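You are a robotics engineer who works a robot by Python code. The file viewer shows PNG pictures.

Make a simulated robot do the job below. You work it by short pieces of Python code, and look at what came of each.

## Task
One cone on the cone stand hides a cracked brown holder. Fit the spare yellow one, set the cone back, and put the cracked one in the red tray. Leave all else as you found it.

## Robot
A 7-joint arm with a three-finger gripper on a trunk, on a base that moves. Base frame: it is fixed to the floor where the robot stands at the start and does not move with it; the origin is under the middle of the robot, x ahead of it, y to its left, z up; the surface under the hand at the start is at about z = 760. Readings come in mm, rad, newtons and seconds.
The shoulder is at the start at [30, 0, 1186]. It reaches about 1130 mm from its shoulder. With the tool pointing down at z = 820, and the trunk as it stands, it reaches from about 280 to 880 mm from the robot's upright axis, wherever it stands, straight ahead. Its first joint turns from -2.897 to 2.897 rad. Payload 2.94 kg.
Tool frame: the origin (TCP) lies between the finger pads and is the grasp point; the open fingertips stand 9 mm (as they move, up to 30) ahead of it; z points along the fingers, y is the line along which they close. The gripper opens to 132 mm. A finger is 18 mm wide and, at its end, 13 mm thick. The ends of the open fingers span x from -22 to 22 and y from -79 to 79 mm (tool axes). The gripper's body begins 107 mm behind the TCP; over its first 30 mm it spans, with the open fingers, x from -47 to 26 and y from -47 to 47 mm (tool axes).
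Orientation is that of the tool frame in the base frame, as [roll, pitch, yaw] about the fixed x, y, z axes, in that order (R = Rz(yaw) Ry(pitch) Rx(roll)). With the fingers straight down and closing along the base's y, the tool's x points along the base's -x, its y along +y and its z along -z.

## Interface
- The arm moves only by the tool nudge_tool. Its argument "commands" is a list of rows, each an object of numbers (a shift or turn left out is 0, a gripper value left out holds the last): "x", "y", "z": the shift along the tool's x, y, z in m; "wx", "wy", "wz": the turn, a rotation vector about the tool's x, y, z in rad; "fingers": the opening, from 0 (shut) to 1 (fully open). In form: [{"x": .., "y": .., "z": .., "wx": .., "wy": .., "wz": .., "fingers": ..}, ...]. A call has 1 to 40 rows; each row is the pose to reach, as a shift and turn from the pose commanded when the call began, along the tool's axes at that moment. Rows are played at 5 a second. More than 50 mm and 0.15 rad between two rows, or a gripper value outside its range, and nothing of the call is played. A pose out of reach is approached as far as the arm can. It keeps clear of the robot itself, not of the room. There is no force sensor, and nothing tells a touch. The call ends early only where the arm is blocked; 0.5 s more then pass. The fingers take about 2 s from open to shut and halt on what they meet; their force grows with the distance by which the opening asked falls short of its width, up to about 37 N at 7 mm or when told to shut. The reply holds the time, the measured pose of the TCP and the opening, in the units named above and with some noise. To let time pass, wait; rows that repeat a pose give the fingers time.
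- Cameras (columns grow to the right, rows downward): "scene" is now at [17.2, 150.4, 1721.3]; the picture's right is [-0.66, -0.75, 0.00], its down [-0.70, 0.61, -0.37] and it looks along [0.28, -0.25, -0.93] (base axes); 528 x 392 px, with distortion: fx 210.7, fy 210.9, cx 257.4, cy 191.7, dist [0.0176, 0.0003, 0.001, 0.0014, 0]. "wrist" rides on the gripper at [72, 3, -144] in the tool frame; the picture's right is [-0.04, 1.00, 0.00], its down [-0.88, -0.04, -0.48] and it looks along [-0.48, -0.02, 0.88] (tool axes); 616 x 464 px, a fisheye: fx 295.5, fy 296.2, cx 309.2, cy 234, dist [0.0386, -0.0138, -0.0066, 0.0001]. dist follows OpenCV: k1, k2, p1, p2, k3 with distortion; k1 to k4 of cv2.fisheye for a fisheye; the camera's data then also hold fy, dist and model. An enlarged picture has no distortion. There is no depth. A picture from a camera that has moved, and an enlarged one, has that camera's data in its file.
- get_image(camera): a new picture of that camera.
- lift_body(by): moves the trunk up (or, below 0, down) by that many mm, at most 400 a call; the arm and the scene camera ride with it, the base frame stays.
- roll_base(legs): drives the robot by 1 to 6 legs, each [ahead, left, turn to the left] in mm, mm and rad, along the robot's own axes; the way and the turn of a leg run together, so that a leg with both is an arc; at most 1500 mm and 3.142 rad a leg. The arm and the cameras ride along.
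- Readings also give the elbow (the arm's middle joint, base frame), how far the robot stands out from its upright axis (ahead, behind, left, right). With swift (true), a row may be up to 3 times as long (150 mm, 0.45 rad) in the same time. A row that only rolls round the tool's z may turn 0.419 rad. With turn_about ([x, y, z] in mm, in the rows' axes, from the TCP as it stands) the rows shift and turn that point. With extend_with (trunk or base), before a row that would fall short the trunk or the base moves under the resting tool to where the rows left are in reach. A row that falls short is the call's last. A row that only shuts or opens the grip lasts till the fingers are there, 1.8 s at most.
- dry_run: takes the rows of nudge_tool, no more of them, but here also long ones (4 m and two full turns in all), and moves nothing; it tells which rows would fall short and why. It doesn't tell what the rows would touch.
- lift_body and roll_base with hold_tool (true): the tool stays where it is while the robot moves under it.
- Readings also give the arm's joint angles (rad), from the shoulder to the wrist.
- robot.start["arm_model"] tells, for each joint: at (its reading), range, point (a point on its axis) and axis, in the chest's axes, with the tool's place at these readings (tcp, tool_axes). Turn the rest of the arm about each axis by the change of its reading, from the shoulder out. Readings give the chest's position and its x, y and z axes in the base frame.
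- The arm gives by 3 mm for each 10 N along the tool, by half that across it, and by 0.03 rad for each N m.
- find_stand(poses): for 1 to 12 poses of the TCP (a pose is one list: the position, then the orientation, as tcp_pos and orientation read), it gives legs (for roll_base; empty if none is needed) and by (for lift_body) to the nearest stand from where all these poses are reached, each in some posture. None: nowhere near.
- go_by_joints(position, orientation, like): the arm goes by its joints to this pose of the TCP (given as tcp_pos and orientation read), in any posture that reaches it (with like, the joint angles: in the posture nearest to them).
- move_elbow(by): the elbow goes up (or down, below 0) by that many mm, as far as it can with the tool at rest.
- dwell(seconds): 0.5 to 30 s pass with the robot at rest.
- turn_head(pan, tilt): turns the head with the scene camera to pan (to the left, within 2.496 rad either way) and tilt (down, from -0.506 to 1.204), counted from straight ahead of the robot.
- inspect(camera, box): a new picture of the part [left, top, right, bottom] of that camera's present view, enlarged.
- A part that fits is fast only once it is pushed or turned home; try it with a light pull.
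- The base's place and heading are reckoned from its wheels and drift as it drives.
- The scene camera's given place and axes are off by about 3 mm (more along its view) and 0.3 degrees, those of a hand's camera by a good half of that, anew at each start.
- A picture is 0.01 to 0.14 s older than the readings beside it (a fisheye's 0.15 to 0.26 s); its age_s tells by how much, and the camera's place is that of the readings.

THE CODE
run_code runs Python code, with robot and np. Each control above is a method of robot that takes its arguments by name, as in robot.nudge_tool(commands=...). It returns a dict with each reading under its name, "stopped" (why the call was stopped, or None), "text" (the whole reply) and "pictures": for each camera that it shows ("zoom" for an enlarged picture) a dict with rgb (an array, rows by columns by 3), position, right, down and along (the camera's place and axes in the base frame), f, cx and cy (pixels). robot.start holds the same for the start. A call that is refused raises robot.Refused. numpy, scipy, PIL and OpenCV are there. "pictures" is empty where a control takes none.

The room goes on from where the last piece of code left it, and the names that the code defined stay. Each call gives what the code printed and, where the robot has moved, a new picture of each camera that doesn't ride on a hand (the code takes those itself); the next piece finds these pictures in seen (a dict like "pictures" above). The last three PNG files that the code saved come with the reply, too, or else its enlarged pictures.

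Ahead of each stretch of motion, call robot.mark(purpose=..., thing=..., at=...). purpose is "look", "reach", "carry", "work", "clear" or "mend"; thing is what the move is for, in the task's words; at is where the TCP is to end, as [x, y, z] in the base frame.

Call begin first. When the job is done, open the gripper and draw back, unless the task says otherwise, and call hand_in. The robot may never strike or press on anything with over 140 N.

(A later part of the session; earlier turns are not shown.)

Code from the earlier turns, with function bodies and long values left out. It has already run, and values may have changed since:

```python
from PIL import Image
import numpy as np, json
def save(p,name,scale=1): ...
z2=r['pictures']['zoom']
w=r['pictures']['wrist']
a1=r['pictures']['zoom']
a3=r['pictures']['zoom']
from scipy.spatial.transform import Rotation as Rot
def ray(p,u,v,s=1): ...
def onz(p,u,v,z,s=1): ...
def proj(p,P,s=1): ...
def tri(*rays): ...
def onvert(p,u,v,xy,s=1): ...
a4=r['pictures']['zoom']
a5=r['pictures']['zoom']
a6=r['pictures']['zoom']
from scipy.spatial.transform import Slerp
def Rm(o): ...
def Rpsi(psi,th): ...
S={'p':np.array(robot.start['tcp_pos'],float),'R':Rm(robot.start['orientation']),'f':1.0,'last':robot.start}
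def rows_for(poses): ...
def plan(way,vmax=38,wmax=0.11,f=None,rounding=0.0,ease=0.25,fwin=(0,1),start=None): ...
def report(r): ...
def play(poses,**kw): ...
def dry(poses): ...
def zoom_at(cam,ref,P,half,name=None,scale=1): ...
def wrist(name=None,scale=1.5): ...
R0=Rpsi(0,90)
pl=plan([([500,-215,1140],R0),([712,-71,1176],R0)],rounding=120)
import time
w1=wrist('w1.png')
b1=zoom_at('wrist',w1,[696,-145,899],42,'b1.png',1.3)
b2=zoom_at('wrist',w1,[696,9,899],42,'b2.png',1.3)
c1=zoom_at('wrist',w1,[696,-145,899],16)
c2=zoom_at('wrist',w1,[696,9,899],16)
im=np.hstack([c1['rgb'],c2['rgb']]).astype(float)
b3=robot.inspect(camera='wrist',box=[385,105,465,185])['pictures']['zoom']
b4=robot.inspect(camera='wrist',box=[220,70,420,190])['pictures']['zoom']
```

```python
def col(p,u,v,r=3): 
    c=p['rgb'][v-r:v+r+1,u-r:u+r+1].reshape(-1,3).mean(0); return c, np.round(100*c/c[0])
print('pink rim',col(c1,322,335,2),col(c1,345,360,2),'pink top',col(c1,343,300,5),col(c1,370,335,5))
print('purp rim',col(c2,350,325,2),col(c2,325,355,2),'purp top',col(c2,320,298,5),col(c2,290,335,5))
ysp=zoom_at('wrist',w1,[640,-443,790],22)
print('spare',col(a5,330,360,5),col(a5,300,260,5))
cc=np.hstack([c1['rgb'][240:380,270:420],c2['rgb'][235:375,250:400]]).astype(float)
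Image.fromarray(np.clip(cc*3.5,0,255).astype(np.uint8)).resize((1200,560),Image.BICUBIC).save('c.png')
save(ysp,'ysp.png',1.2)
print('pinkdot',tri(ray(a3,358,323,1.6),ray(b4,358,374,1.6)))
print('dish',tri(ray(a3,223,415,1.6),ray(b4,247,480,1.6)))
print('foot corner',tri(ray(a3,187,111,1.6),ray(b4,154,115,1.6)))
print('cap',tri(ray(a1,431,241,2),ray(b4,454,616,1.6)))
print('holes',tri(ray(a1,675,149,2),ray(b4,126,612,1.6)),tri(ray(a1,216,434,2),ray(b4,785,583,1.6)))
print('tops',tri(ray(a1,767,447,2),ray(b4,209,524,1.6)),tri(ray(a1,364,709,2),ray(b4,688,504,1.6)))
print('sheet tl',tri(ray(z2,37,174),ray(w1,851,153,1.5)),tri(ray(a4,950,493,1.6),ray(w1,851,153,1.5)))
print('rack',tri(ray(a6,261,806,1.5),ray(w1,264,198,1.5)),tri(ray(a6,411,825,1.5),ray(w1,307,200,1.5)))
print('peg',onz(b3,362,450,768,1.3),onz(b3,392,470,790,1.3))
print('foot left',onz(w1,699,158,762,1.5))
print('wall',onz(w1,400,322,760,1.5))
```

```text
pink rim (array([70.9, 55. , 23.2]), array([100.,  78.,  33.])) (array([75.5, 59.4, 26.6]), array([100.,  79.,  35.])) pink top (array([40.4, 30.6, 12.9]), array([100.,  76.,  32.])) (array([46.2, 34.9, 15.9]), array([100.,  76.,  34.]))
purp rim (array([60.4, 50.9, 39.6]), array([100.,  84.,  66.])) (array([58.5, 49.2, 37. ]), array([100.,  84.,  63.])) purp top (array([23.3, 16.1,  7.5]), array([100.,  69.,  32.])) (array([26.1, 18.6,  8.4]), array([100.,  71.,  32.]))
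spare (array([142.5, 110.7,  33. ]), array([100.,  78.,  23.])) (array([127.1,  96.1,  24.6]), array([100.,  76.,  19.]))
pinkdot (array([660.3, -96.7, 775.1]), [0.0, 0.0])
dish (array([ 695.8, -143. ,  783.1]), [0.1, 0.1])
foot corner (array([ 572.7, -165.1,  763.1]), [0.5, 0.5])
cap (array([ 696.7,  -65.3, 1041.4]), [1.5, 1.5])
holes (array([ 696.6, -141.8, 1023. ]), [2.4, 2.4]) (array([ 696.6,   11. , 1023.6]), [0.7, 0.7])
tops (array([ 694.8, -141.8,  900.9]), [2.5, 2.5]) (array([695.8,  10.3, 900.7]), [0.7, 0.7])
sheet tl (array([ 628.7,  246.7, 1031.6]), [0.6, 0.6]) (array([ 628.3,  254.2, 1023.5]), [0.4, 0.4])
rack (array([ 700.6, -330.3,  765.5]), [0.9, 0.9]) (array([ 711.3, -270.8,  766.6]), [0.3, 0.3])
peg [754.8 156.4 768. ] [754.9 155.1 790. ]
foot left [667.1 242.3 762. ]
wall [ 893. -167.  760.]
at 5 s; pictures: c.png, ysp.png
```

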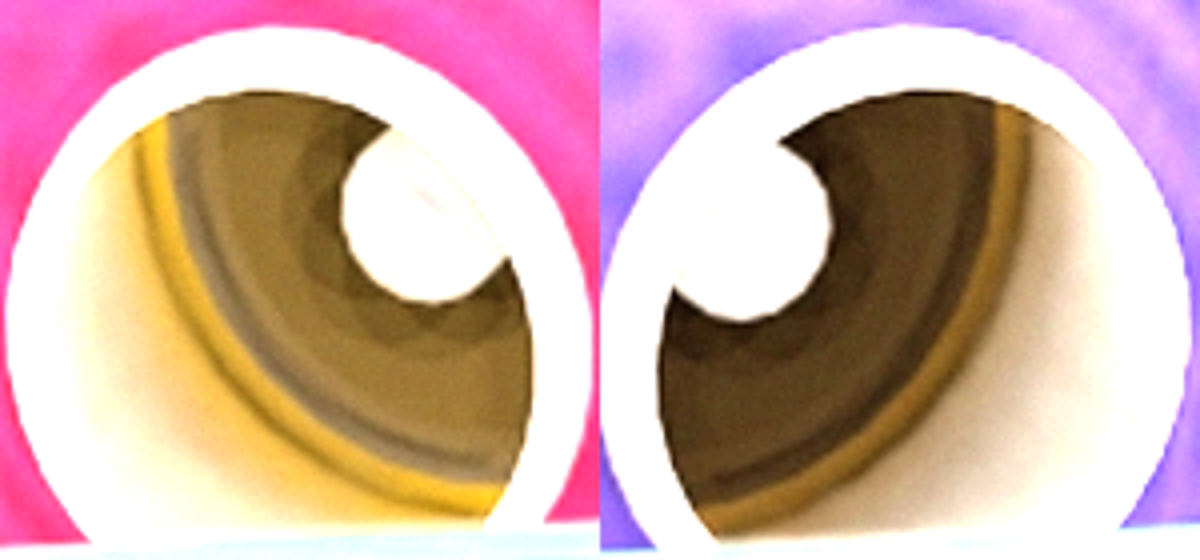

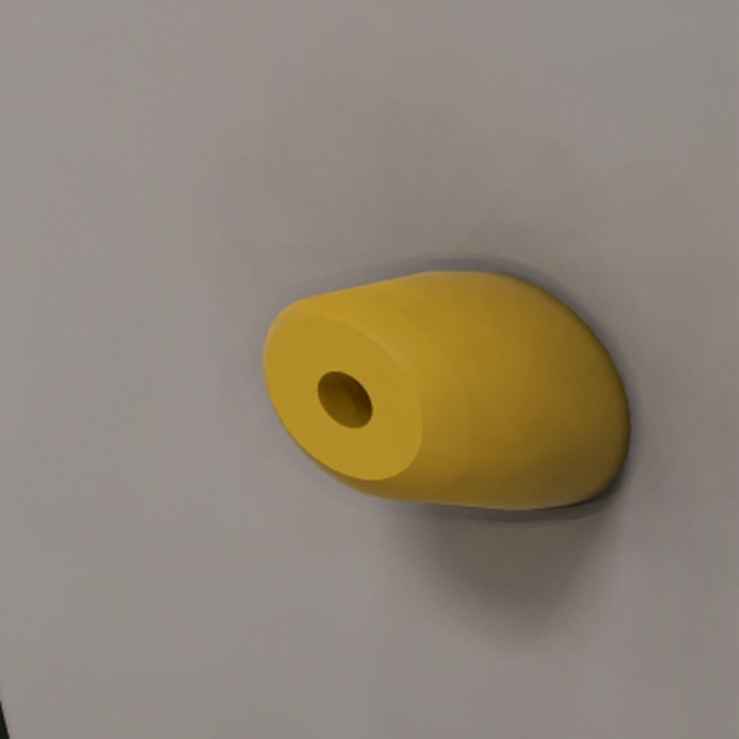

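```python
def circ_fit(p,pts,z,s=1):
    Q=np.array([onz(p,u,v,z,s) for u,v in pts])[:,:2]
    A=np.c_[2*Q,np.ones(len(Q))]; x=np.linalg.lstsq(A,(Q**2).sum(1),rcond=None)[0]
    r=np.sqrt(x[2]+x[:2]@x[:2]); return x[:2],round(r,2),round(float(np.std(np.linalg.norm(Q-x[:2],axis=1))),2)
tube2=[(319,445),(400,362),(467,438),(345,383),(447,382),(333,490),(447,484)]
tube1=[(385,440),(455,365),(533,445),(405,385),(510,387),(404,494),(521,488)]
print('tube purple',circ_fit(b2,tube2,901,1.3),'pink',circ_fit(b1,tube1,901,1.3))
d2=[(143,370),(320,188),(480,345),(200,235),(440,245),(180,495)]
d1=[(360,350),(525,183),(702,370),(415,228),(650,238),(668,482)]
for z in (781,784,787,790): print(z,'dish',circ_fit(b2,d2,z,1.3),circ_fit(b1,d1,z,1.3))
print('cone base',circ_fit(b2,[(180,375),(318,231),(220,275),(420,283),(215,477)],782,1.3))
print('cone shoulder',circ_fit(b2,[(273,430),(400,314),(496,420),(310,345),(470,350),(285,485)],890,1.3))
for z in (840,850,860,870,880): print(z,'pin',onz(c1,377,292,z),onz(c2,904-616,292,z))
print('yellow top',tri(ray(a5,357,464,1.2),ray(ysp,345,400,1.2)))
zt=tri(ray(a5,357,464,1.2),ray(ysp,345,400,1.2))[0][2]
print('hole',circ_fit(a5,[(333,463),(381,465),(356,446),(358,482)],zt,1.2),'top',circ_fit(a5,[(289,460),(355,414),(426,465),(362,513)],zt,1.2))
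print('base',circ_fit(a5,[(303,262),(340,226),(390,214),(450,230),(490,270)],762,1.2),circ_fit(ysp,[(520,283),(585,325),(620,380),(630,430),(610,485)],762,1.2))
```

```text
tube purple (array([696.9,  10.8]), np.float64(12.44), 0.13) pink (array([ 696.9, -139.5]), np.float64(12.61), 0.25)
781 dish (array([699.6,  13.8]), np.float64(36.32), 0.39) (array([ 699.5, -142.9]), np.float64(36.44), 0.38)
784 dish (array([699.3,  13.4]), np.float64(36.12), 0.39) (array([ 699.1, -142.5]), np.float64(36.24), 0.38)
787 dish (array([698.9,  12.9]), np.float64(35.92), 0.39) (array([ 698.8, -142. ]), np.float64(36.03), 0.38)
790 dish (array([698.6,  12.5]), np.float64(35.72), 0.39) (array([ 698.4, -141.6]), np.float64(35.83), 0.38)
cone base (array([699.8,  14. ]), np.float64(28.31), 0.17)
cone shoulder (array([696.9,  11.1]), np.float64(19.1), 0.34)
840 pin [ 699.8 -142.9  840. ] [700.2  14.9 840. ]
850 pin [ 698.5 -141.3  850. ] [698.9  13.2 850. ]
860 pin [ 697.2 -139.7  860. ] [697.6  11.5 860. ]
870 pin [ 696.  -138.1  870. ] [696.3   9.9 870. ]
880 pin [ 694.7 -136.5  880. ] [695.    8.2 880. ]
yellow top (array([ 639.6, -439.9,  809.8]), [0.3, 0.3])
hole (array([ 639.4, -439.7]), np.float64(4.64), 0.08) top (array([ 639.4, -439.5]), np.float64(12.99), 0.03)
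base (array([ 639.6, -440. ]), np.float64(20.24), 0.12) (array([ 640.2, -440. ]), np.float64(19.91), 0.06)
at 5 s; pictures: none, as the robot has not moved
```

```python
from PIL import ImageDraw
from scipy.optimize import least_squares
def ring(c,r,n=90):
    a=np.linspace(0,2*np.pi,n); return np.c_[c[0]+r*np.cos(a),c[1]+r*np.sin(a),np.full(n,c[2])]
def overlay(p,curves,name=None,s=1,gain=1,crop=None):
    im=Image.fromarray(np.clip(p['rgb']*float(gain),0,255).astype(np.uint8)); im=im.resize((int(im.width*s),int(im.height*s)),Image.BICUBIC); d=ImageDraw.Draw(im)
    for C in curves:
        for u,v in proj(p,C,s): d.ellipse([u-1,v-1,u+1,v+1],fill=(0,255,0))
    if crop: im=im.crop(crop)
    if name: im.save(name)
    return im
overlay(a3,[], 'o1.png',s=4,gain=1.6,crop=(200,700,1400,1800))
overlay(b2,[], 'o2.png',s=2.2,gain=2.2,crop=(150,200,1000,1000))
print(circ_fit(c2,[(348.75,262.5),(348.75,285),(340,317.5),(315,347.5),(276,361)],840))
```

```text
(array([699. ,  12.8]), np.float64(14.0), 0.1)
at 5 s; pictures: o1.png, o2.png
```

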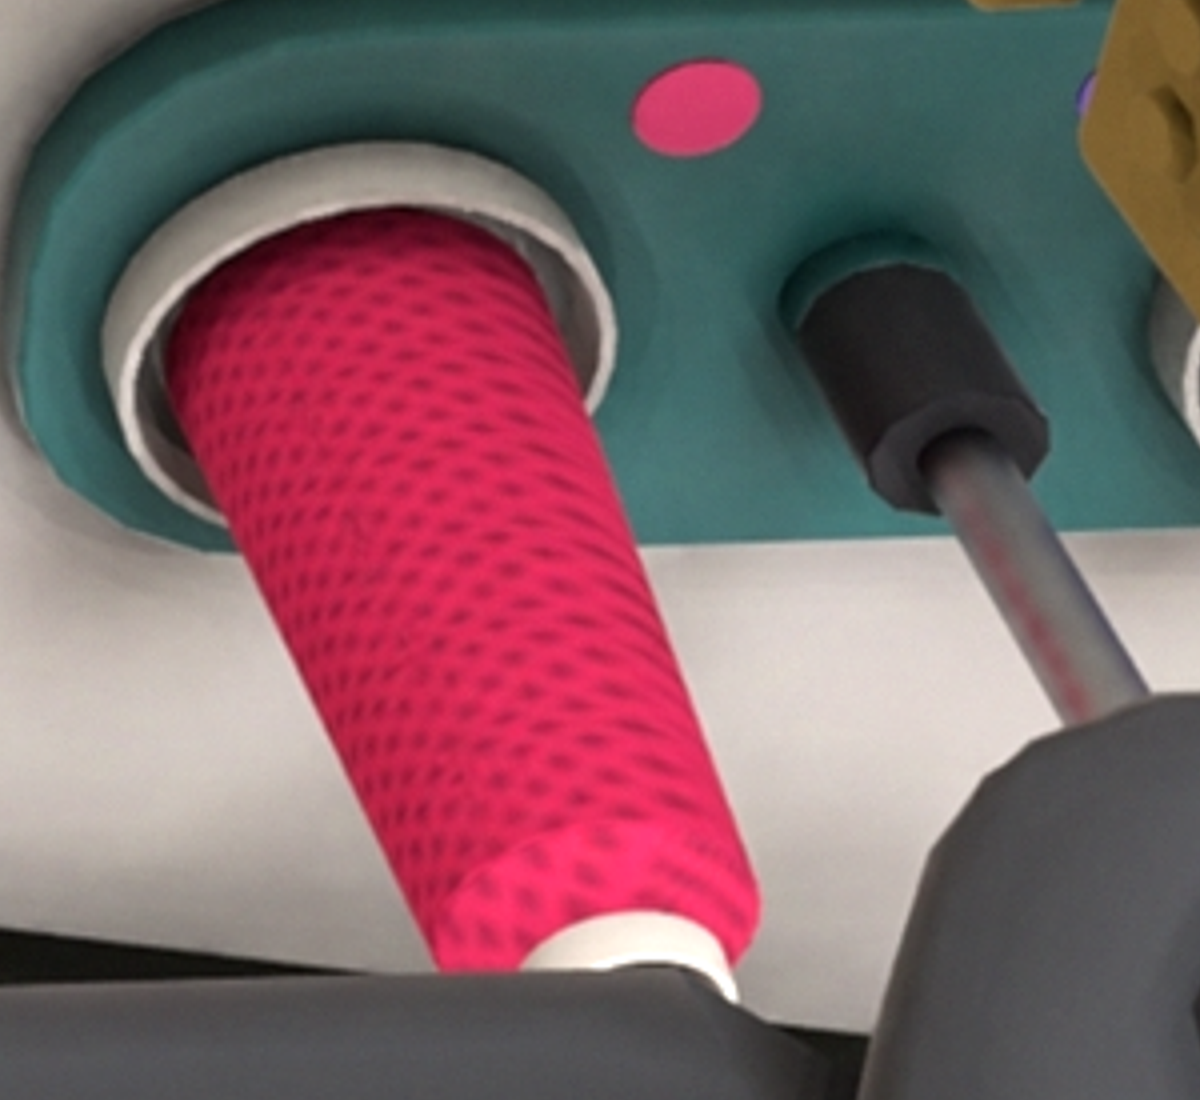

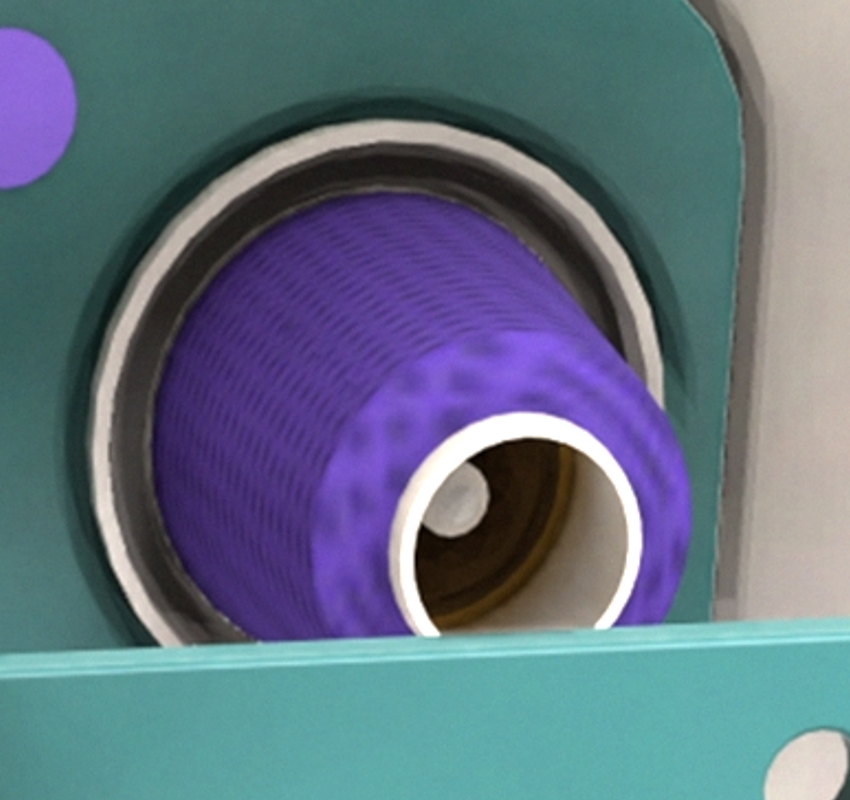

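```python
def fit3(obs,c0,r0,fix=None):
    """obs: list of (pic,pts,scale); horizontal circle c(3), r"""
    def res(x):
        out=[]
        for p,pts,s in obs:
            Q=np.array([onz(p,u,v,x[2],s) for u,v in pts])[:,:2]
            out+=list(np.linalg.norm(Q-x[:2],axis=1)-x[3])
        return out
    o=least_squares(res,np.r_[c0,r0]); return o.x,round(float(np.std(o.fun)),2)
off=lambda pts,o:[(u+o[0],v+o[1]) for u,v in pts]
rim_a3=off([(127,400),(160,320),(250,240),(400,201),(520,222),(590,280),(608,340),(592,405),(150,470),(215,515)],(200,700))
rim_b1=[(366,350),(525,191),(696,370),(420,234),(645,243),(663,478)]
print('pink dish rim',fit3([(a3,rim_a3,4),(b1,rim_b1,1.3)],[697,-141,790],35))
bot_a3=off([(103,340),(130,270),(200,195),(300,152),(400,141),(500,168),(570,230)],(200,700))
for z in (773,775,777): print('dish bottom',z,circ_fit(a3,bot_a3,z,4))
rim_b2=off([(104,460),(118,350),(180,240),(280,163),(390,133),(480,148),(570,210),(640,320),(655,390),(130,570),(175,640)],(150,200))
for z in (785,790,795): print('purple rim',z,circ_fit(b2,rim_b2,z,2.2),circ_fit(b1,rim_b1,z,1.3))
tin=off([(415,555),(440,487),(490,447),(535,437),(590,460),(628,540),(598,625),(437,630)],(150,200))
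for z in (890,895,900): print('tube in',z,circ_fit(b2,tin,z,2.2))
print('mast collar',tri(ray(a3,958+200,452+700,4),ray(b4,445,484,1.6)))
sh_a3=off([(435,935),(470,875),(540,835),(630,818),(710,830),(760,900)],(200,700))
print('pink shoulder',fit3([(a3,sh_a3,4),(b1,[(354,425),(380,355),(455,318),(535,345),(580,430)],1.3)],[697,-141,885],20))
print('pink tube inner',fit3([(a3,off([(610,968),(650,964),(690,972),(725,998)],(200,700)),4),(b1,[(393,440),(455,378),(520,445),(412,395),(500,396)],1.3)],[697,-141,895],11))
```

```text
pink dish rim (array([ 699.2, -142.4,  787. ,   34.8]), 0.39)
dish bottom 773 (array([ 702.4, -141.3]), np.float64(35.43), 0.3)
dish bottom 775 (array([ 700.2, -142.2]), np.float64(35.25), 0.3)
dish bottom 777 (array([ 698.1, -143.1]), np.float64(35.07), 0.29)
purple rim 785 (array([699.6,  13.7]), np.float64(34.55), 0.25) (array([ 699.1, -142.3]), np.float64(34.84), 0.41)
purple rim 790 (array([699.1,  13. ]), np.float64(34.23), 0.24) (array([ 698.6, -141.6]), np.float64(34.51), 0.41)
purple rim 795 (array([698.5,  12.2]), np.float64(33.91), 0.24) (array([ 698. , -140.9]), np.float64(34.19), 0.4)
tube in 890 (array([699.4,  13.5]), np.float64(11.02), 0.09)
tube in 895 (array([698.7,  12.6]), np.float64(10.89), 0.09)
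tube in 900 (array([697.9,  11.7]), np.float64(10.77), 0.09)
mast collar (array([698.3, -64.8, 804.8]), [0.2, 0.2])
pink shoulder (array([ 699.4, -142. ,  874.9,   20.1]), 0.28)
pink tube inner (array([ 699.1, -142.2,  888.2,   11.1]), 0.32)
at 5 s; pictures: none, as the robot has not moved
```

```python
AM=robot.start['arm_model']
def fk(q,chest=None):
    r=S['last']; cp=np.array(r['chest position'] if chest is None else chest,float); CA=np.array(r['chest axes']).T
    Rr=np.eye(3); t=np.zeros(3); pts=[]; axs=[]
    for i in range(7):
        p=np.array(AM['point'][i]); a=np.array(AM['axis'][i]); a=a/np.linalg.norm(a)
        pts.append(Rr@p+t); axs.append(Rr@a)
        Ri=Rot.from_rotvec(a*(q[i]-AM['at'][i])).as_matrix()
        t=t+Rr@(p-Ri@p); Rr=Rr@Ri
    tcp=Rr@np.array(AM['tcp'])+t; Rt=Rr@np.array(AM['tool_axes']).T
    return np.array([CA@p+cp for p in pts]),CA@tcp+cp,CA@Rt
def ik(p,R,q0,q3=None):
    q0=np.array(q0,float)
    def res(q):
        _,t,Rt=fk(q); e=np.r_[t-p,300*Rot.from_matrix(Rt@R.T).as_rotvec(),0.5*(q-q0)]
        return e if q3 is None else np.r_[e,100*(q[2]-q3)]
    rg=np.array(AM['range']); o=least_squares(res,np.clip(q0,rg[:,0]+1e-3,rg[:,1]-1e-3),bounds=(rg[:,0],rg[:,1])); return o.x
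def seg(a,b,n=25): return np.linspace(a,b,n)
SH=np.array([seg(a,b,30) for a,b in zip(seg([532,-158,1030],[629,252,1030],50),seg([389,-125,765],[487,281,765],50))]).reshape(-1,3)
BAR=np.array([[x,y,z] for x in (689,699,710) for y in np.linspace(-157,29,40) for z in (1009,1021)]+[[699+16*np.cos(a),-64+16*np.sin(a),z] for a in np.linspace(0,6.28,12) for z in (960,990,1042)])
NW=np.array([0.973,-0.231,0])
def boxd(P,p,R,lo,hi):
    L=(P-p)@R; return np.linalg.norm(np.maximum(0,np.maximum(np.array(lo)-L,L-np.array(hi))),axis=1).min()
def clear(p,R,q,fy=85):
    pts,_,_=fk(q); A=np.vstack([seg(pts[3],pts[4],6),seg(pts[4],pts[5],20),seg(pts[5],pts[6],5)])
    da=np.linalg.norm(A[:,None]-SH[None],axis=2).min()
    boxes=[([-24,-fy,-107],[24,fy,30]),([-50,-50,-215],[50,50,-107]),([45,-25,-185],[100,30,-125])]
    ds=min(boxd(SH,p,R,*b) for b in boxes); db=min(boxd(BAR,p,R,*b) for b in boxes)
    return round(da),round(ds),round(db),round(881-(A@NW).max())
print(fk(S['last']['joint angles'])[1],S['last']['tcp_pos'])
PIN=np.array([699.5,13.6,0]); UP=np.array([0,0,1.])
Rs_=Rpsi(-100,45); Rp_=Rpsi(-90,45)
def tcp_for(G,R,z0): return np.array(G,float)-R[:,2]*z0
pre=tcp_for(PIN+UP*850,Rs_,100)
pl=plan([([722,110,1110],Rpsi(-70,62)),(pre,Rs_)],rounding=110,f=0.72)
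q=S['last']['joint angles']
for p,R,f in pl[::2]+pl[-1:]:
    q=ik(p,R,q); print(p,np.round(q,2).tolist(),clear(p,R,q))
for nm,p,R in [('cone',tcp_for(PIN+UP*850,Rs_,12),Rs_),('cone up',tcp_for(PIN+UP*932,Rs_,12),Rs_),('park',tcp_for([815,12,832],Rp_,12),Rp_),('holder',tcp_for(PIN+UP*815,Rs_,18),Rs_),('holder up',tcp_for(PIN+UP*897,Rs_,18),Rs_)]:
    for q3 in (0.1,0.4):
        qq=ik(p,R,q,q3); print(nm,p,np.round(qq,2).tolist(),clear(p,R,qq,60))
d=dry(pl+[(tcp_for(PIN+UP*850,Rs_,12),Rs_,None),(tcp_for(PIN+UP*932,Rs_,12),Rs_,None),(tcp_for([815,12,932],Rp_,12),Rp_,None),(tcp_for([815,12,832],Rp_,12),Rp_,None),(tcp_for(PIN+UP*815,Rs_,18),Rs_,None)])
```

```text
[ 707.2  -67.9 1181.5] [709.7, -68.7, 1180.5]
[ 712.1  -69.7 1175.5] [0.1, 0.48, 0.2, 1.21, 0.0, 1.25, -0.1] (377, 161, 103, 173)
[ 712.6  -59.8 1171.9] [0.08, 0.46, 0.21, 1.23, -0.02, 1.21, -0.0] (370, 160, 99, 180)
[ 713.7  -40.  1164.7] [0.04, 0.42, 0.24, 1.28, -0.06, 1.13, 0.19] (358, 160, 92, 193)
[ 715.3  -11.8 1154.4] [-0.03, 0.39, 0.27, 1.32, -0.14, 1.05, 0.48] (340, 148, 83, 210)
[ 716.9   17.5 1143.7] [-0.11, 0.38, 0.3, 1.34, -0.25, 1.01, 0.81] (322, 126, 78, 226)
[ 718.5   46.9 1133. ] [-0.18, 0.39, 0.32, 1.33, -0.36, 1.0, 1.15] (303, 106, 78, 239)
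[ 720.    75.1 1120.7] [-0.26, 0.42, 0.34, 1.3, -0.46, 1.05, 1.47] (284, 85, 72, 248)
[ 720.1   93.1 1093.5] [-0.32, 0.49, 0.35, 1.25, -0.55, 1.11, 1.76] (250, 58, 58, 251)
[ 718.5   98.7 1048.5] [-0.35, 0.6, 0.37, 1.17, -0.62, 1.2, 2.01] (201, 37, 31, 246)
[715.5  92.9 989.4] [-0.36, 0.75, 0.37, 1.08, -0.65, 1.29, 2.21] (147, 24, 37, 234)
[713.1  86.7 945.2] [-0.36, 0.88, 0.36, 0.99, -0.66, 1.37, 2.33] (121, 28, 62, 223)
[711.9  83.6 923.3] [-0.36, 0.95, 0.35, 0.94, -0.66, 1.41, 2.38] (116, 34, 75, 217)
[711.8  83.2 920.7] [-0.36, 0.96, 0.34, 0.93, -0.66, 1.41, 2.39] (116, 35, 76, 216)
cone [701.   22.  858.5] [-0.29, 1.1, 0.1, 1.21, -0.73, 1.25, 2.46] (100, 65, 50, 212)
cone [701.   22.  858.5] [-0.29, 0.97, 0.4, 1.0, -0.72, 1.28, 2.43] (97, 65, 50, 212)
cone up [701.   22.  940.5] [-0.29, 0.97, 0.1, 1.25, -0.71, 1.31, 2.4] (126, 59, 18, 212)
cone up [701.   22.  940.5] [-0.29, 0.84, 0.4, 1.05, -0.71, 1.34, 2.38] (126, 59, 18, 212)
park [815.   20.5 840.5] [-0.26, 1.33, 0.1, 0.74, -0.78, 1.32, 2.17] (117, 155, 84, 125)
park [815.   20.5 840.5] [-0.26, 1.23, 0.4, 0.47, -0.77, 1.37, 2.13] (106, 155, 84, 125)
holder [701.7  26.1 827.7] [-0.29, 1.16, 0.1, 1.17, -0.73, 1.24, 2.48] (82, 68, 75, 212)
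holder [701.7  26.1 827.7] [-0.29, 1.03, 0.4, 0.95, -0.72, 1.27, 2.45] (79, 68, 75, 212)
holder up [701.7  26.1 909.7] [-0.29, 1.02, 0.1, 1.23, -0.72, 1.29, 2.43] (116, 62, 36, 212)
holder up [701.7  26.1 909.7] [-0.29, 0.89, 0.4, 1.02, -0.71, 1.32, 2.4] (116, 62, 36, 212)
every row is in reach
at 5 s; pictures: scene
```

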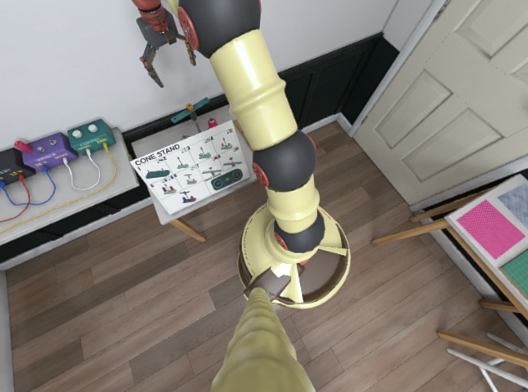

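```python
ch=np.array(S['last']['chest position'])
for psi,th in [(-100,45),(-110,45),(-118,45),(-110,42),(-110,50)]:
    R=Rpsi(psi,th); out=[]
    for nm,p in [('coneup',tcp_for(PIN+UP*932,R,12)),('holder',tcp_for(PIN+UP*815,R,18)),('hup',tcp_for(PIN+UP*897,R,18))]:
        qq=ik(p,R,q,0.3); out.append((nm,clear(p,R,qq,60)))
    print(psi,th,out,np.round(qq,2).tolist())
sc0=robot.start['pictures']['scene']
pts0,_,_=fk(robot.start['joint angles'],robot.start['chest position'])
overlay(sc0,[seg(pts0[3],pts0[4],6),seg(pts0[4],pts0[5],20),seg(pts0[5],pts0[6],5)],'o1.png',s=4,crop=(1000,0,1800,700))
for P in (pts0[4],(pts0[4]+pts0[5])/2,pts0[5]): print(proj(sc0,P,4)-[1000,0],'px/mm',4*210/((P-sc0['position'])@sc0['along']))
```

```text
-100 45 [('coneup', (126, 59, 18, 212)), ('holder', (80, 68, 75, 212)), ('hup', (116, 62, 36, 212))] [-0.29, 0.93, 0.3, 1.1, -0.71, 1.31, 2.41]
-110 45 [('coneup', (150, 71, 18, 181)), ('holder', (98, 90, 74, 180)), ('hup', (143, 77, 35, 180))] [-0.27, 1.0, 0.3, 0.95, -0.62, 1.44, 2.45]
-118 45 [('coneup', (169, 79, 17, 153)), ('holder', (107, 108, 74, 152)), ('hup', (163, 88, 35, 152))] [-0.25, 1.06, 0.3, 0.82, -0.55, 1.55, 2.49]
-110 42 [('coneup', (148, 72, 21, 179)), ('holder', (90, 93, 82, 179)), ('hup', (143, 79, 41, 179))] [-0.28, 1.03, 0.3, 0.91, -0.65, 1.5, 2.45]
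-110 50 [('coneup', (153, 70, 12, 183)), ('holder', (109, 87, 61, 182)), ('hup', (143, 74, 24, 182))] [-0.25, 0.95, 0.3, 1.01, -0.57, 1.36, 2.43]
[[353.5  81.4]] px/mm 2.5281065894917654
[[274.9 199.1]] px/mm 1.8055175882229497
[[231.7 263.9]] px/mm 1.4041735944772762
at 5 s; pictures: o1.png
```

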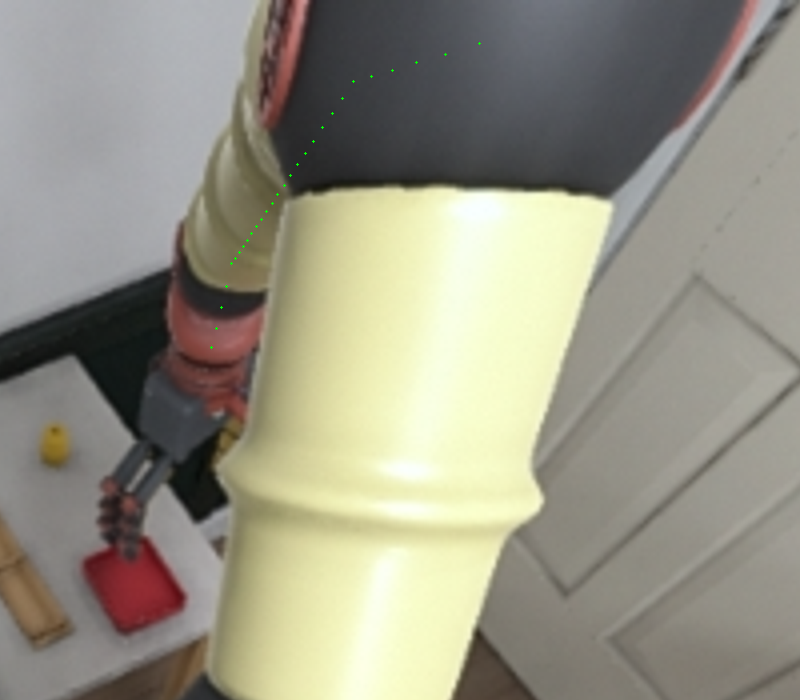

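```python
# take the commanded pose from the measurement (free air)
Rc=Rpsi(-110,42)
pre=tcp_for(PIN+UP*850,Rc,100)
pl=plan([([745,122,1105],Rpsi(-85,58)),(pre,Rc)],rounding=110,f=0.62,wmax=0.125)
q=S['last']['joint angles']; cl=[]
for p,R,f in pl:
    q=ik(p,R,q); cl.append(clear(p,R,q,75))
print(len(pl),np.array(cl).min(0),pre)
assert np.array(cl).min()>30
robot.mark(purpose='reach',thing='purple cone',at=tcp_for(PIN+UP*850,Rc,12).round(1).tolist())
r=play(pl)
time.sleep(0.4)
w2=wrist('w2.png')
e1=zoom_at('wrist',w2,PIN+UP*835,110,'e1.png',1.5)
```

```text
24 [146  58  40 172] [724.9  83.4 916.9]
stopped None | t 9.9 tcp [722.7, 86.9, 919.2] err [-2.2  3.5  2.3] rot err(mrad) [-3.2  0.7 -3.3] width 82.2
  joints [-0.344, 1.122, 0.248, 0.756, -0.609, 1.618, 2.435] elbow [435.8, 145.3, 1285.1] chest [8.1, 3.1, 1185.4]
at 10 s; pictures: scene, w2.png, e1.png
```

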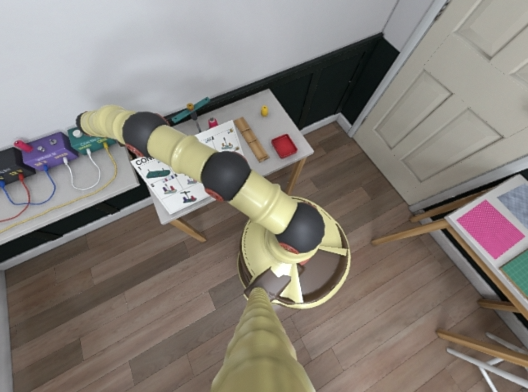

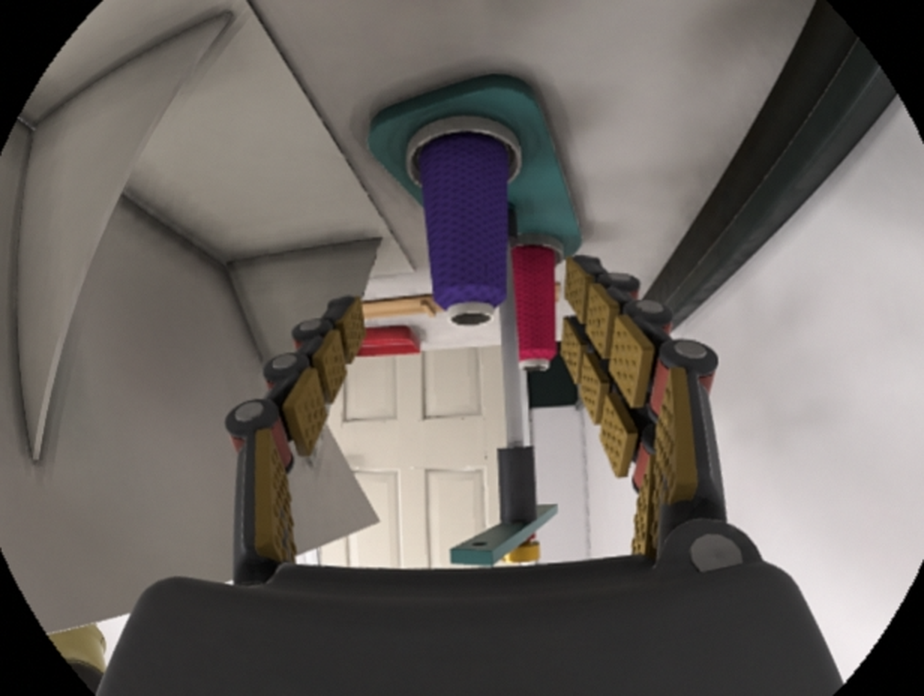

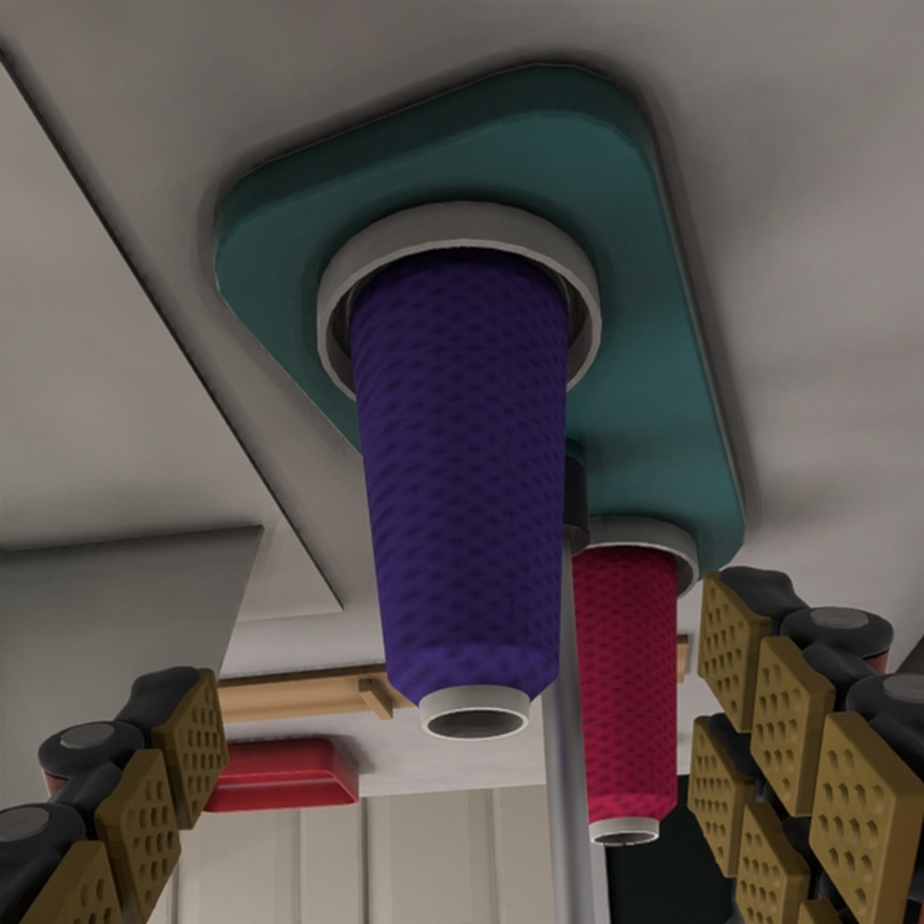

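```python
def rebase():
    r=S['last']; S['p']=np.array(r['tcp_pos'],float); S['R']=Rm(r['orientation'])
rebase()
rim_e1=[(327,335),(345,287),(400,251),(460,242),(520,253),(575,288),(597,335),(585,372),(340,378)]
print('dish',fit3([(e1,rim_e1,1.5),(b2,rim_b2,2.2)],[699,13,787],35))
print('tube',fit3([(e1,[(427,723),(445,713),(475,709),(505,711),(524,720),(505,733),(475,737),(445,734)],1.5),(b2,tin,2.2)],[699,13,888],11))
def ony(p,u,v,y,s=1,r=None):
    r=r or S['last']; R=Rm(r['orientation']); t=np.array(r['tcp_pos'])
    o,d=ray(p,u,v,s); o=R.T@(o-t); d=R.T@d; return o+d*(y-o[1])/d[1]
hw=S['last']['width']/2
print('single distal',[ony(e1,u,v,-hw,1.5) for u,v in [(213,672),(228,760),(191,828),(168,725)]])
print('single mid',[ony(e1,u,v,-hw,1.5) for u,v in [(160,752),(180,850),(135,922),(108,815)]])
print('upper(+x) distal',[ony(e1,u,v,hw,1.5) for u,v in [(705,578),(700,665),(742,730),(752,625)]])
print('lower(-x) distal',[ony(e1,u,v,hw,1.5) for u,v in [(695,720),(690,800),(728,875),(737,787)]])
print('+x mid',[ony(e1,u,v,hw,1.5) for u,v in [(762,642),(754,740),(800,815),(812,695)]])
print('bar end',[onvert(w2,u,v,xy,1.5) for (u,v),xy in [((451,549),[689,28]),((452,561),[689,28]),((493,551),[710,28]),((493,563),[710,28])]])
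print('bar hole',tri(ray(w2,479,543,1.5),ray(b4,785,583,1.6)))
print('wall', onz(w2,700,240,760,1.5)@NW, onz(w2,780,85,760,1.5)@NW)
overlay(e1,[ring(PIN+UP*787,35.5),ring(PIN+UP*775,35.5),ring(PIN+UP*888.5,12.5),ring(PIN+UP*875,20)],'o1.png',s=1.5,gain=1.4)
```

```text
dish (array([700.3,  13.7, 785.1,  34.8]), 0.6)
tube (array([700.2,  13.9, 887. ,  11.1]), 0.38)
single distal [array([  8.2, -41.1,  27.1]), array([ -9.1, -41.1,  27.2]), array([ -7.1, -41.1,  -1.2]), array([ 11.4, -41.1,  -2.5])]
single mid [array([  9.8, -41.1,  -8.4]), array([ -6.8, -41.1,  -8.3]), array([ -3.9, -41.1, -31.2]), array([ 12.5, -41.1, -31.8])]
upper(+x) distal [array([25. , 41.1, 14.7]), array([10.9, 41.1, 13.9]), array([ 12. ,  41.1, -13.6]), array([ 27.1,  41.1, -13.7])]
lower(-x) distal [array([ 0.8, 41.1, 14.7]), array([-14.1,  41.1,  14.2]), array([-11.7,  41.1, -13.5]), array([  3.3,  41.1, -13.8])]
+x mid [array([ 26.6,  41.1, -18.9]), array([ 13.3,  41.1, -19.7]), array([ 13.6,  41.1, -40.3]), array([ 27.9,  41.1, -39.2])]
bar end [array([ 690.4,   27.4, 1006.6]), array([ 690.6,   27.3, 1012.7]), array([ 712.1,   27.3, 1006.7]), array([ 711.9,   27.3, 1012.6])]
bar hole (array([ 700.9,   16.3, 1005.2]), [0.2, 0.2])
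wall 900.857035581578 884.8033945343576
at 10 s; pictures: o1.png
```

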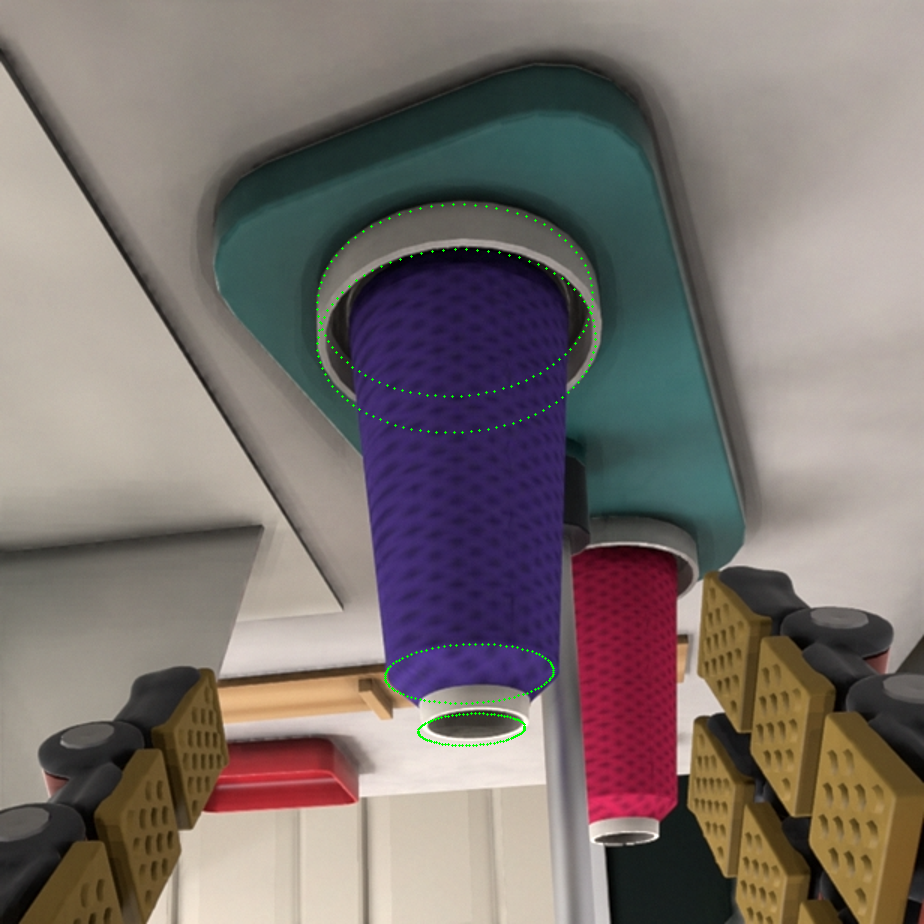

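```python
PIN=np.array([698.9,14.2,0])
gc=tcp_for(PIN+UP*846,Rc,15)
pl=plan([(gc,Rc)],vmax=22,f=0.5,fwin=(0.3,1))
pl+=[(gc,Rc,0.318),(gc,Rc,0.318),(gc,Rc,0.318)]
robot.mark(purpose='reach',thing='purple cone',at=gc.round(1).tolist())
r=play(pl)
time.sleep(0.4)
w3=wrist('w3.png')
e2=zoom_at('wrist',w3,PIN+UP*830,130,'e2.png',1.5)
overlay(e2,[ring(PIN+UP*785.3,35.5),ring(PIN+UP*887,12.5),ring(PIN+UP*873.5,20)],'o1.png',s=1.5,gain=1.4)
```

```text
stopped None | t 13.2 tcp [704.2, 22.9, 853.8] err [ 1.5 -1.8 -2.2] rot err(mrad) [-2.  1. -0.] width 47.8
  joints [-0.274, 1.082, 0.349, 0.855, -0.653, 1.452, 2.482] elbow [440.4, 116.8, 1279.6] chest [8.0, 2.6, 1185.4]
at 13 s; pictures: scene, w3.png, e2.png, o1.png
```

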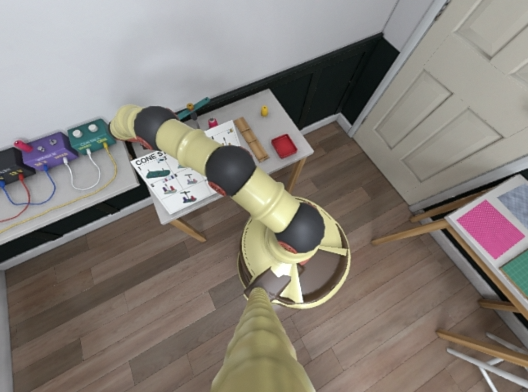

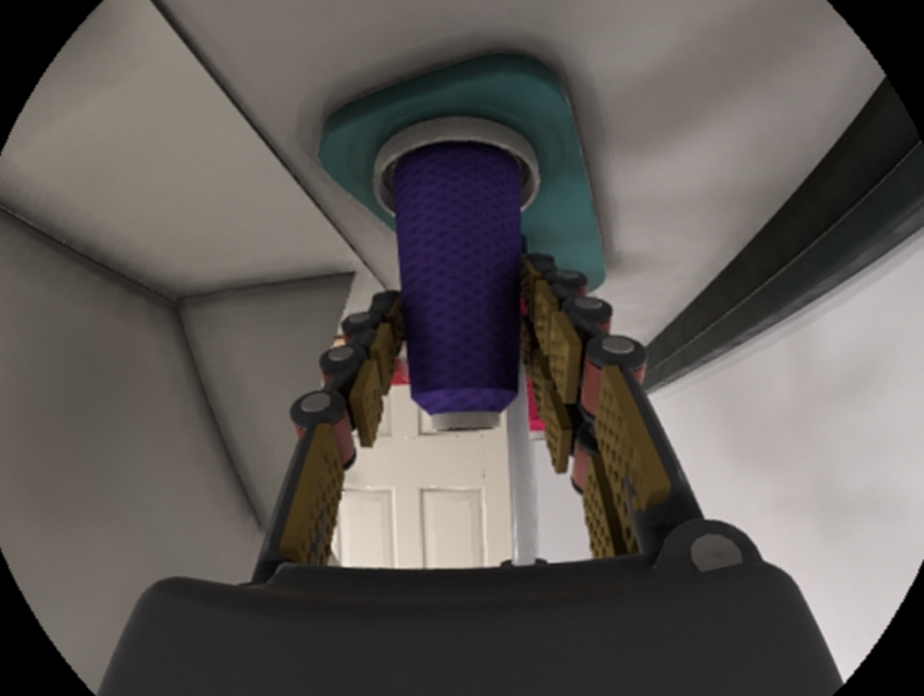

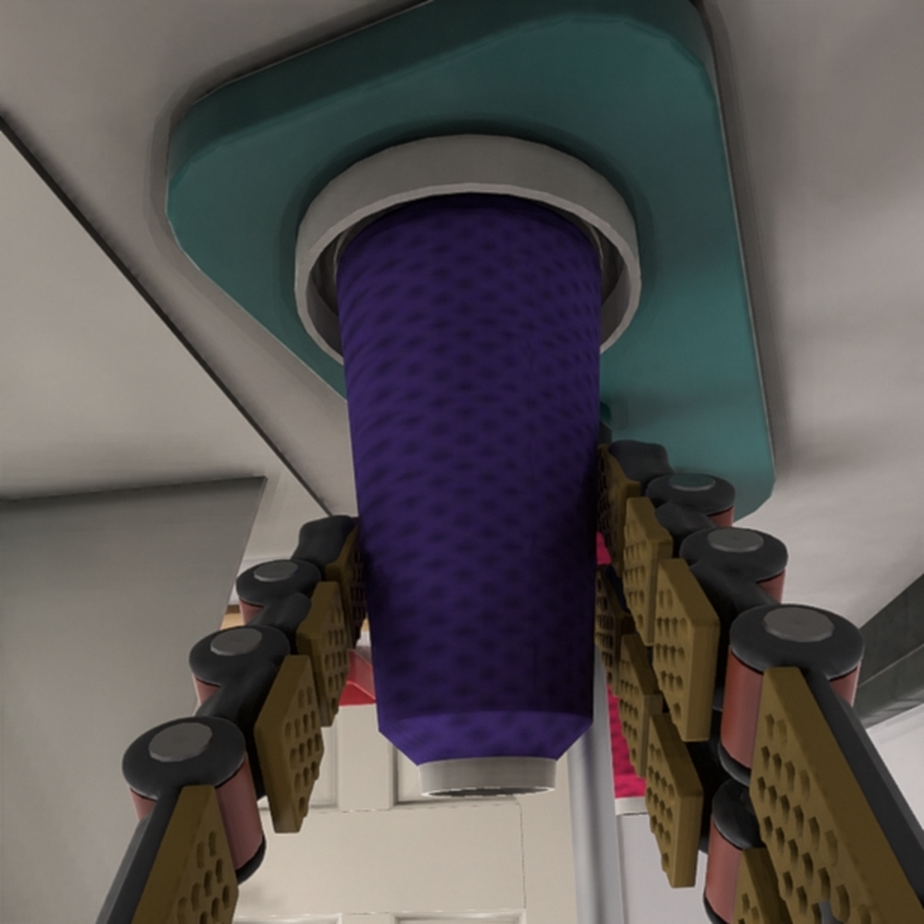

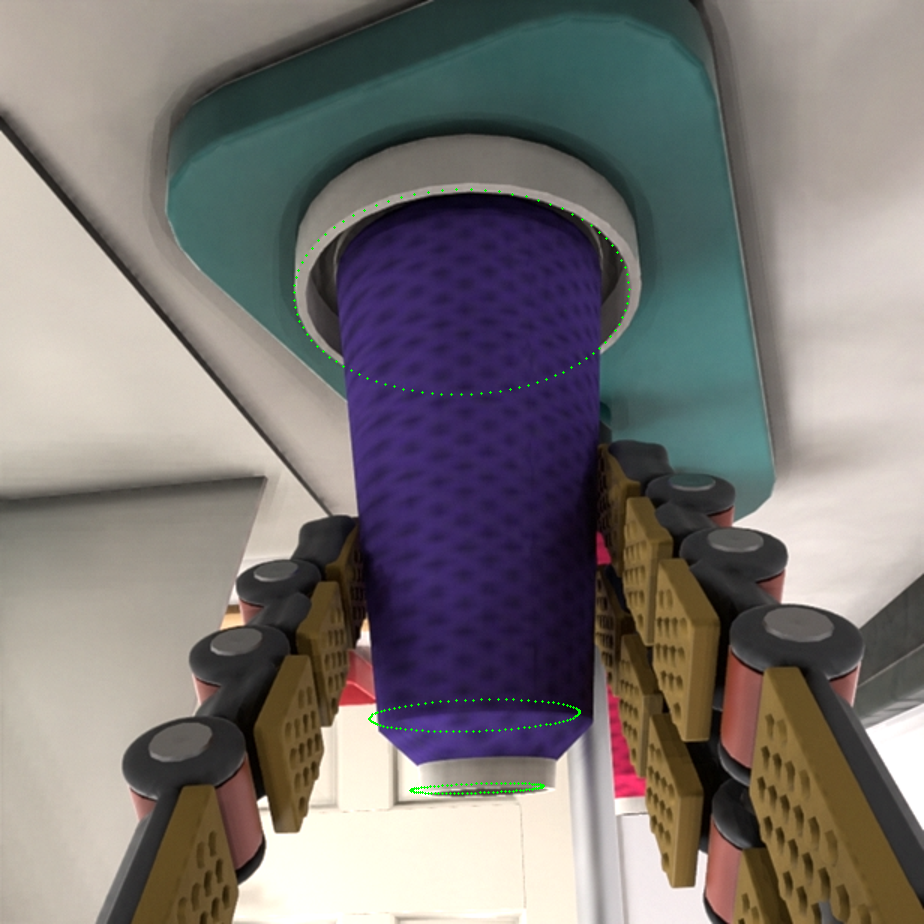

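```python
np.set_printoptions(precision=2,suppress=True)
logs=[(w,[342.5,-323.4,1027.1],Rm(robot.start['orientation'])),(w3,S['last']['tcp_pos'],Rm(S['last']['orientation']))]
def camR(p): return np.stack([p['right'],p['down'],p['along']],1)
for p,t,R in logs: print(R.T@(np.array(p['position'])-t), (R.T@camR(p)).T*100)
CR=Rm(S['last']['orientation']).T@camR(w3)
for p,t in [(w,[342.5,-323.4,1027.1]),(w1,[709.7,-68.7,1180.5]),(w2,[722.7,86.9,919.2]),(w3,S['last']['tcp_pos'])]:
    R=camR(p)@CR.T; print(R.T@(np.array(p['position'])-t))
print(S['last']['text'])
print(fk(S['last']['joint angles'])[1])
```

```text
[  71.88    3.67 -143.25] [[ -4.35  99.91   0.09]
 [-87.84  -3.79 -47.64]
 [-47.59  -2.16  87.93]]
[  71.06    3.16 -145.65] [[ -4.23  99.91  -0.22]
 [-88.06  -3.82 -47.23]
 [-47.2   -1.81  88.14]]
[  71.26    3.12 -143.59]
[  70.88    3.04 -141.39]
[  72.4     4.34 -142.96]
[  71.06    3.17 -145.65]
clock: 13.2
tcp_pos: [704.2, 22.9, 853.8]
orientation: [3.142, 0.84, 1.222]
width: 47.8
joint angles: [-0.274, 1.082, 0.349, 0.855, -0.653, 1.452, 2.482]
elbow: [440.4, 116.8, 1279.6]
joints allow a turn about the tool's z of: [0.524, -5.411]
trunk travel left (down, up): [-250.0, 290.0]
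robot x, y, heading: [2.8, -1.1, 0.002]
stands out: [834.0, 270.0, 273.0, 270.0]
chest position: [8.0, 2.6, 1185.4]
chest axes: [[1.0, 0.0, -0.0068], [0.0, 1.0, -0.0024], [0.0068, 0.0024, 1.0]]
head pan, tilt: [-0.721, 1.189]
[702.13  22.78 858.83]
at 13 s; pictures: none, as the robot has not moved
```

```python
CR=np.diag([-1,1,-1.])@camR(w); CT=np.array([71.6,3.2,-143.7])
U_,_,V_=np.linalg.svd(CR); CR=U_@V_
def toolpose(p):
    U_,_,V_=np.linalg.svd(camR(p)@CR.T); R=U_@V_
    return np.array(p['position'])-R@CT,R
def cmp(p):
    t,R=toolpose(p); print('cam-derived tcp',t,'minus cmd',t-S['p'],'rot',1000*Rot.from_matrix(R@S['R'].T).as_rotvec()); return t,R
t3,R3=cmp(w3)
top=S['p']+UP*84
robot.mark(purpose='carry',thing='purple cone',at=top.round(1).tolist())
r=play(plan([(top,Rc)],vmax=14))
time.sleep(0.4)
w4=wrist('w4.png'); t4,R4=cmp(w4)
e3=zoom_at('wrist',w4,PIN+UP*830,90,'e3.png',1.5)
```

```text
cam-derived tcp [704.85  23.93 855.12] minus cmd [ 2.13 -0.74 -0.91] rot [ 0.07 -0.4   1.71]
stopped None | t 15.2 tcp [705.4, 23.0, 939.0] err [ 2.69 -1.67 -1.04] rot err(mrad) [-1.74  1.77 -0.92] width 47.8
  joints [-0.274, 0.951, 0.34, 0.92, -0.649, 1.513, 2.435] elbow [421.0, 110.9, 1340.4] chest [8.1, 1.6, 1184.9]
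cam-derived tcp [705.96  24.5  938.28] minus cmd [ 3.25 -0.18 -1.76] rot [-0.84  0.03 -0.16]
at 15 s; pictures: scene, w4.png, e3.png
```

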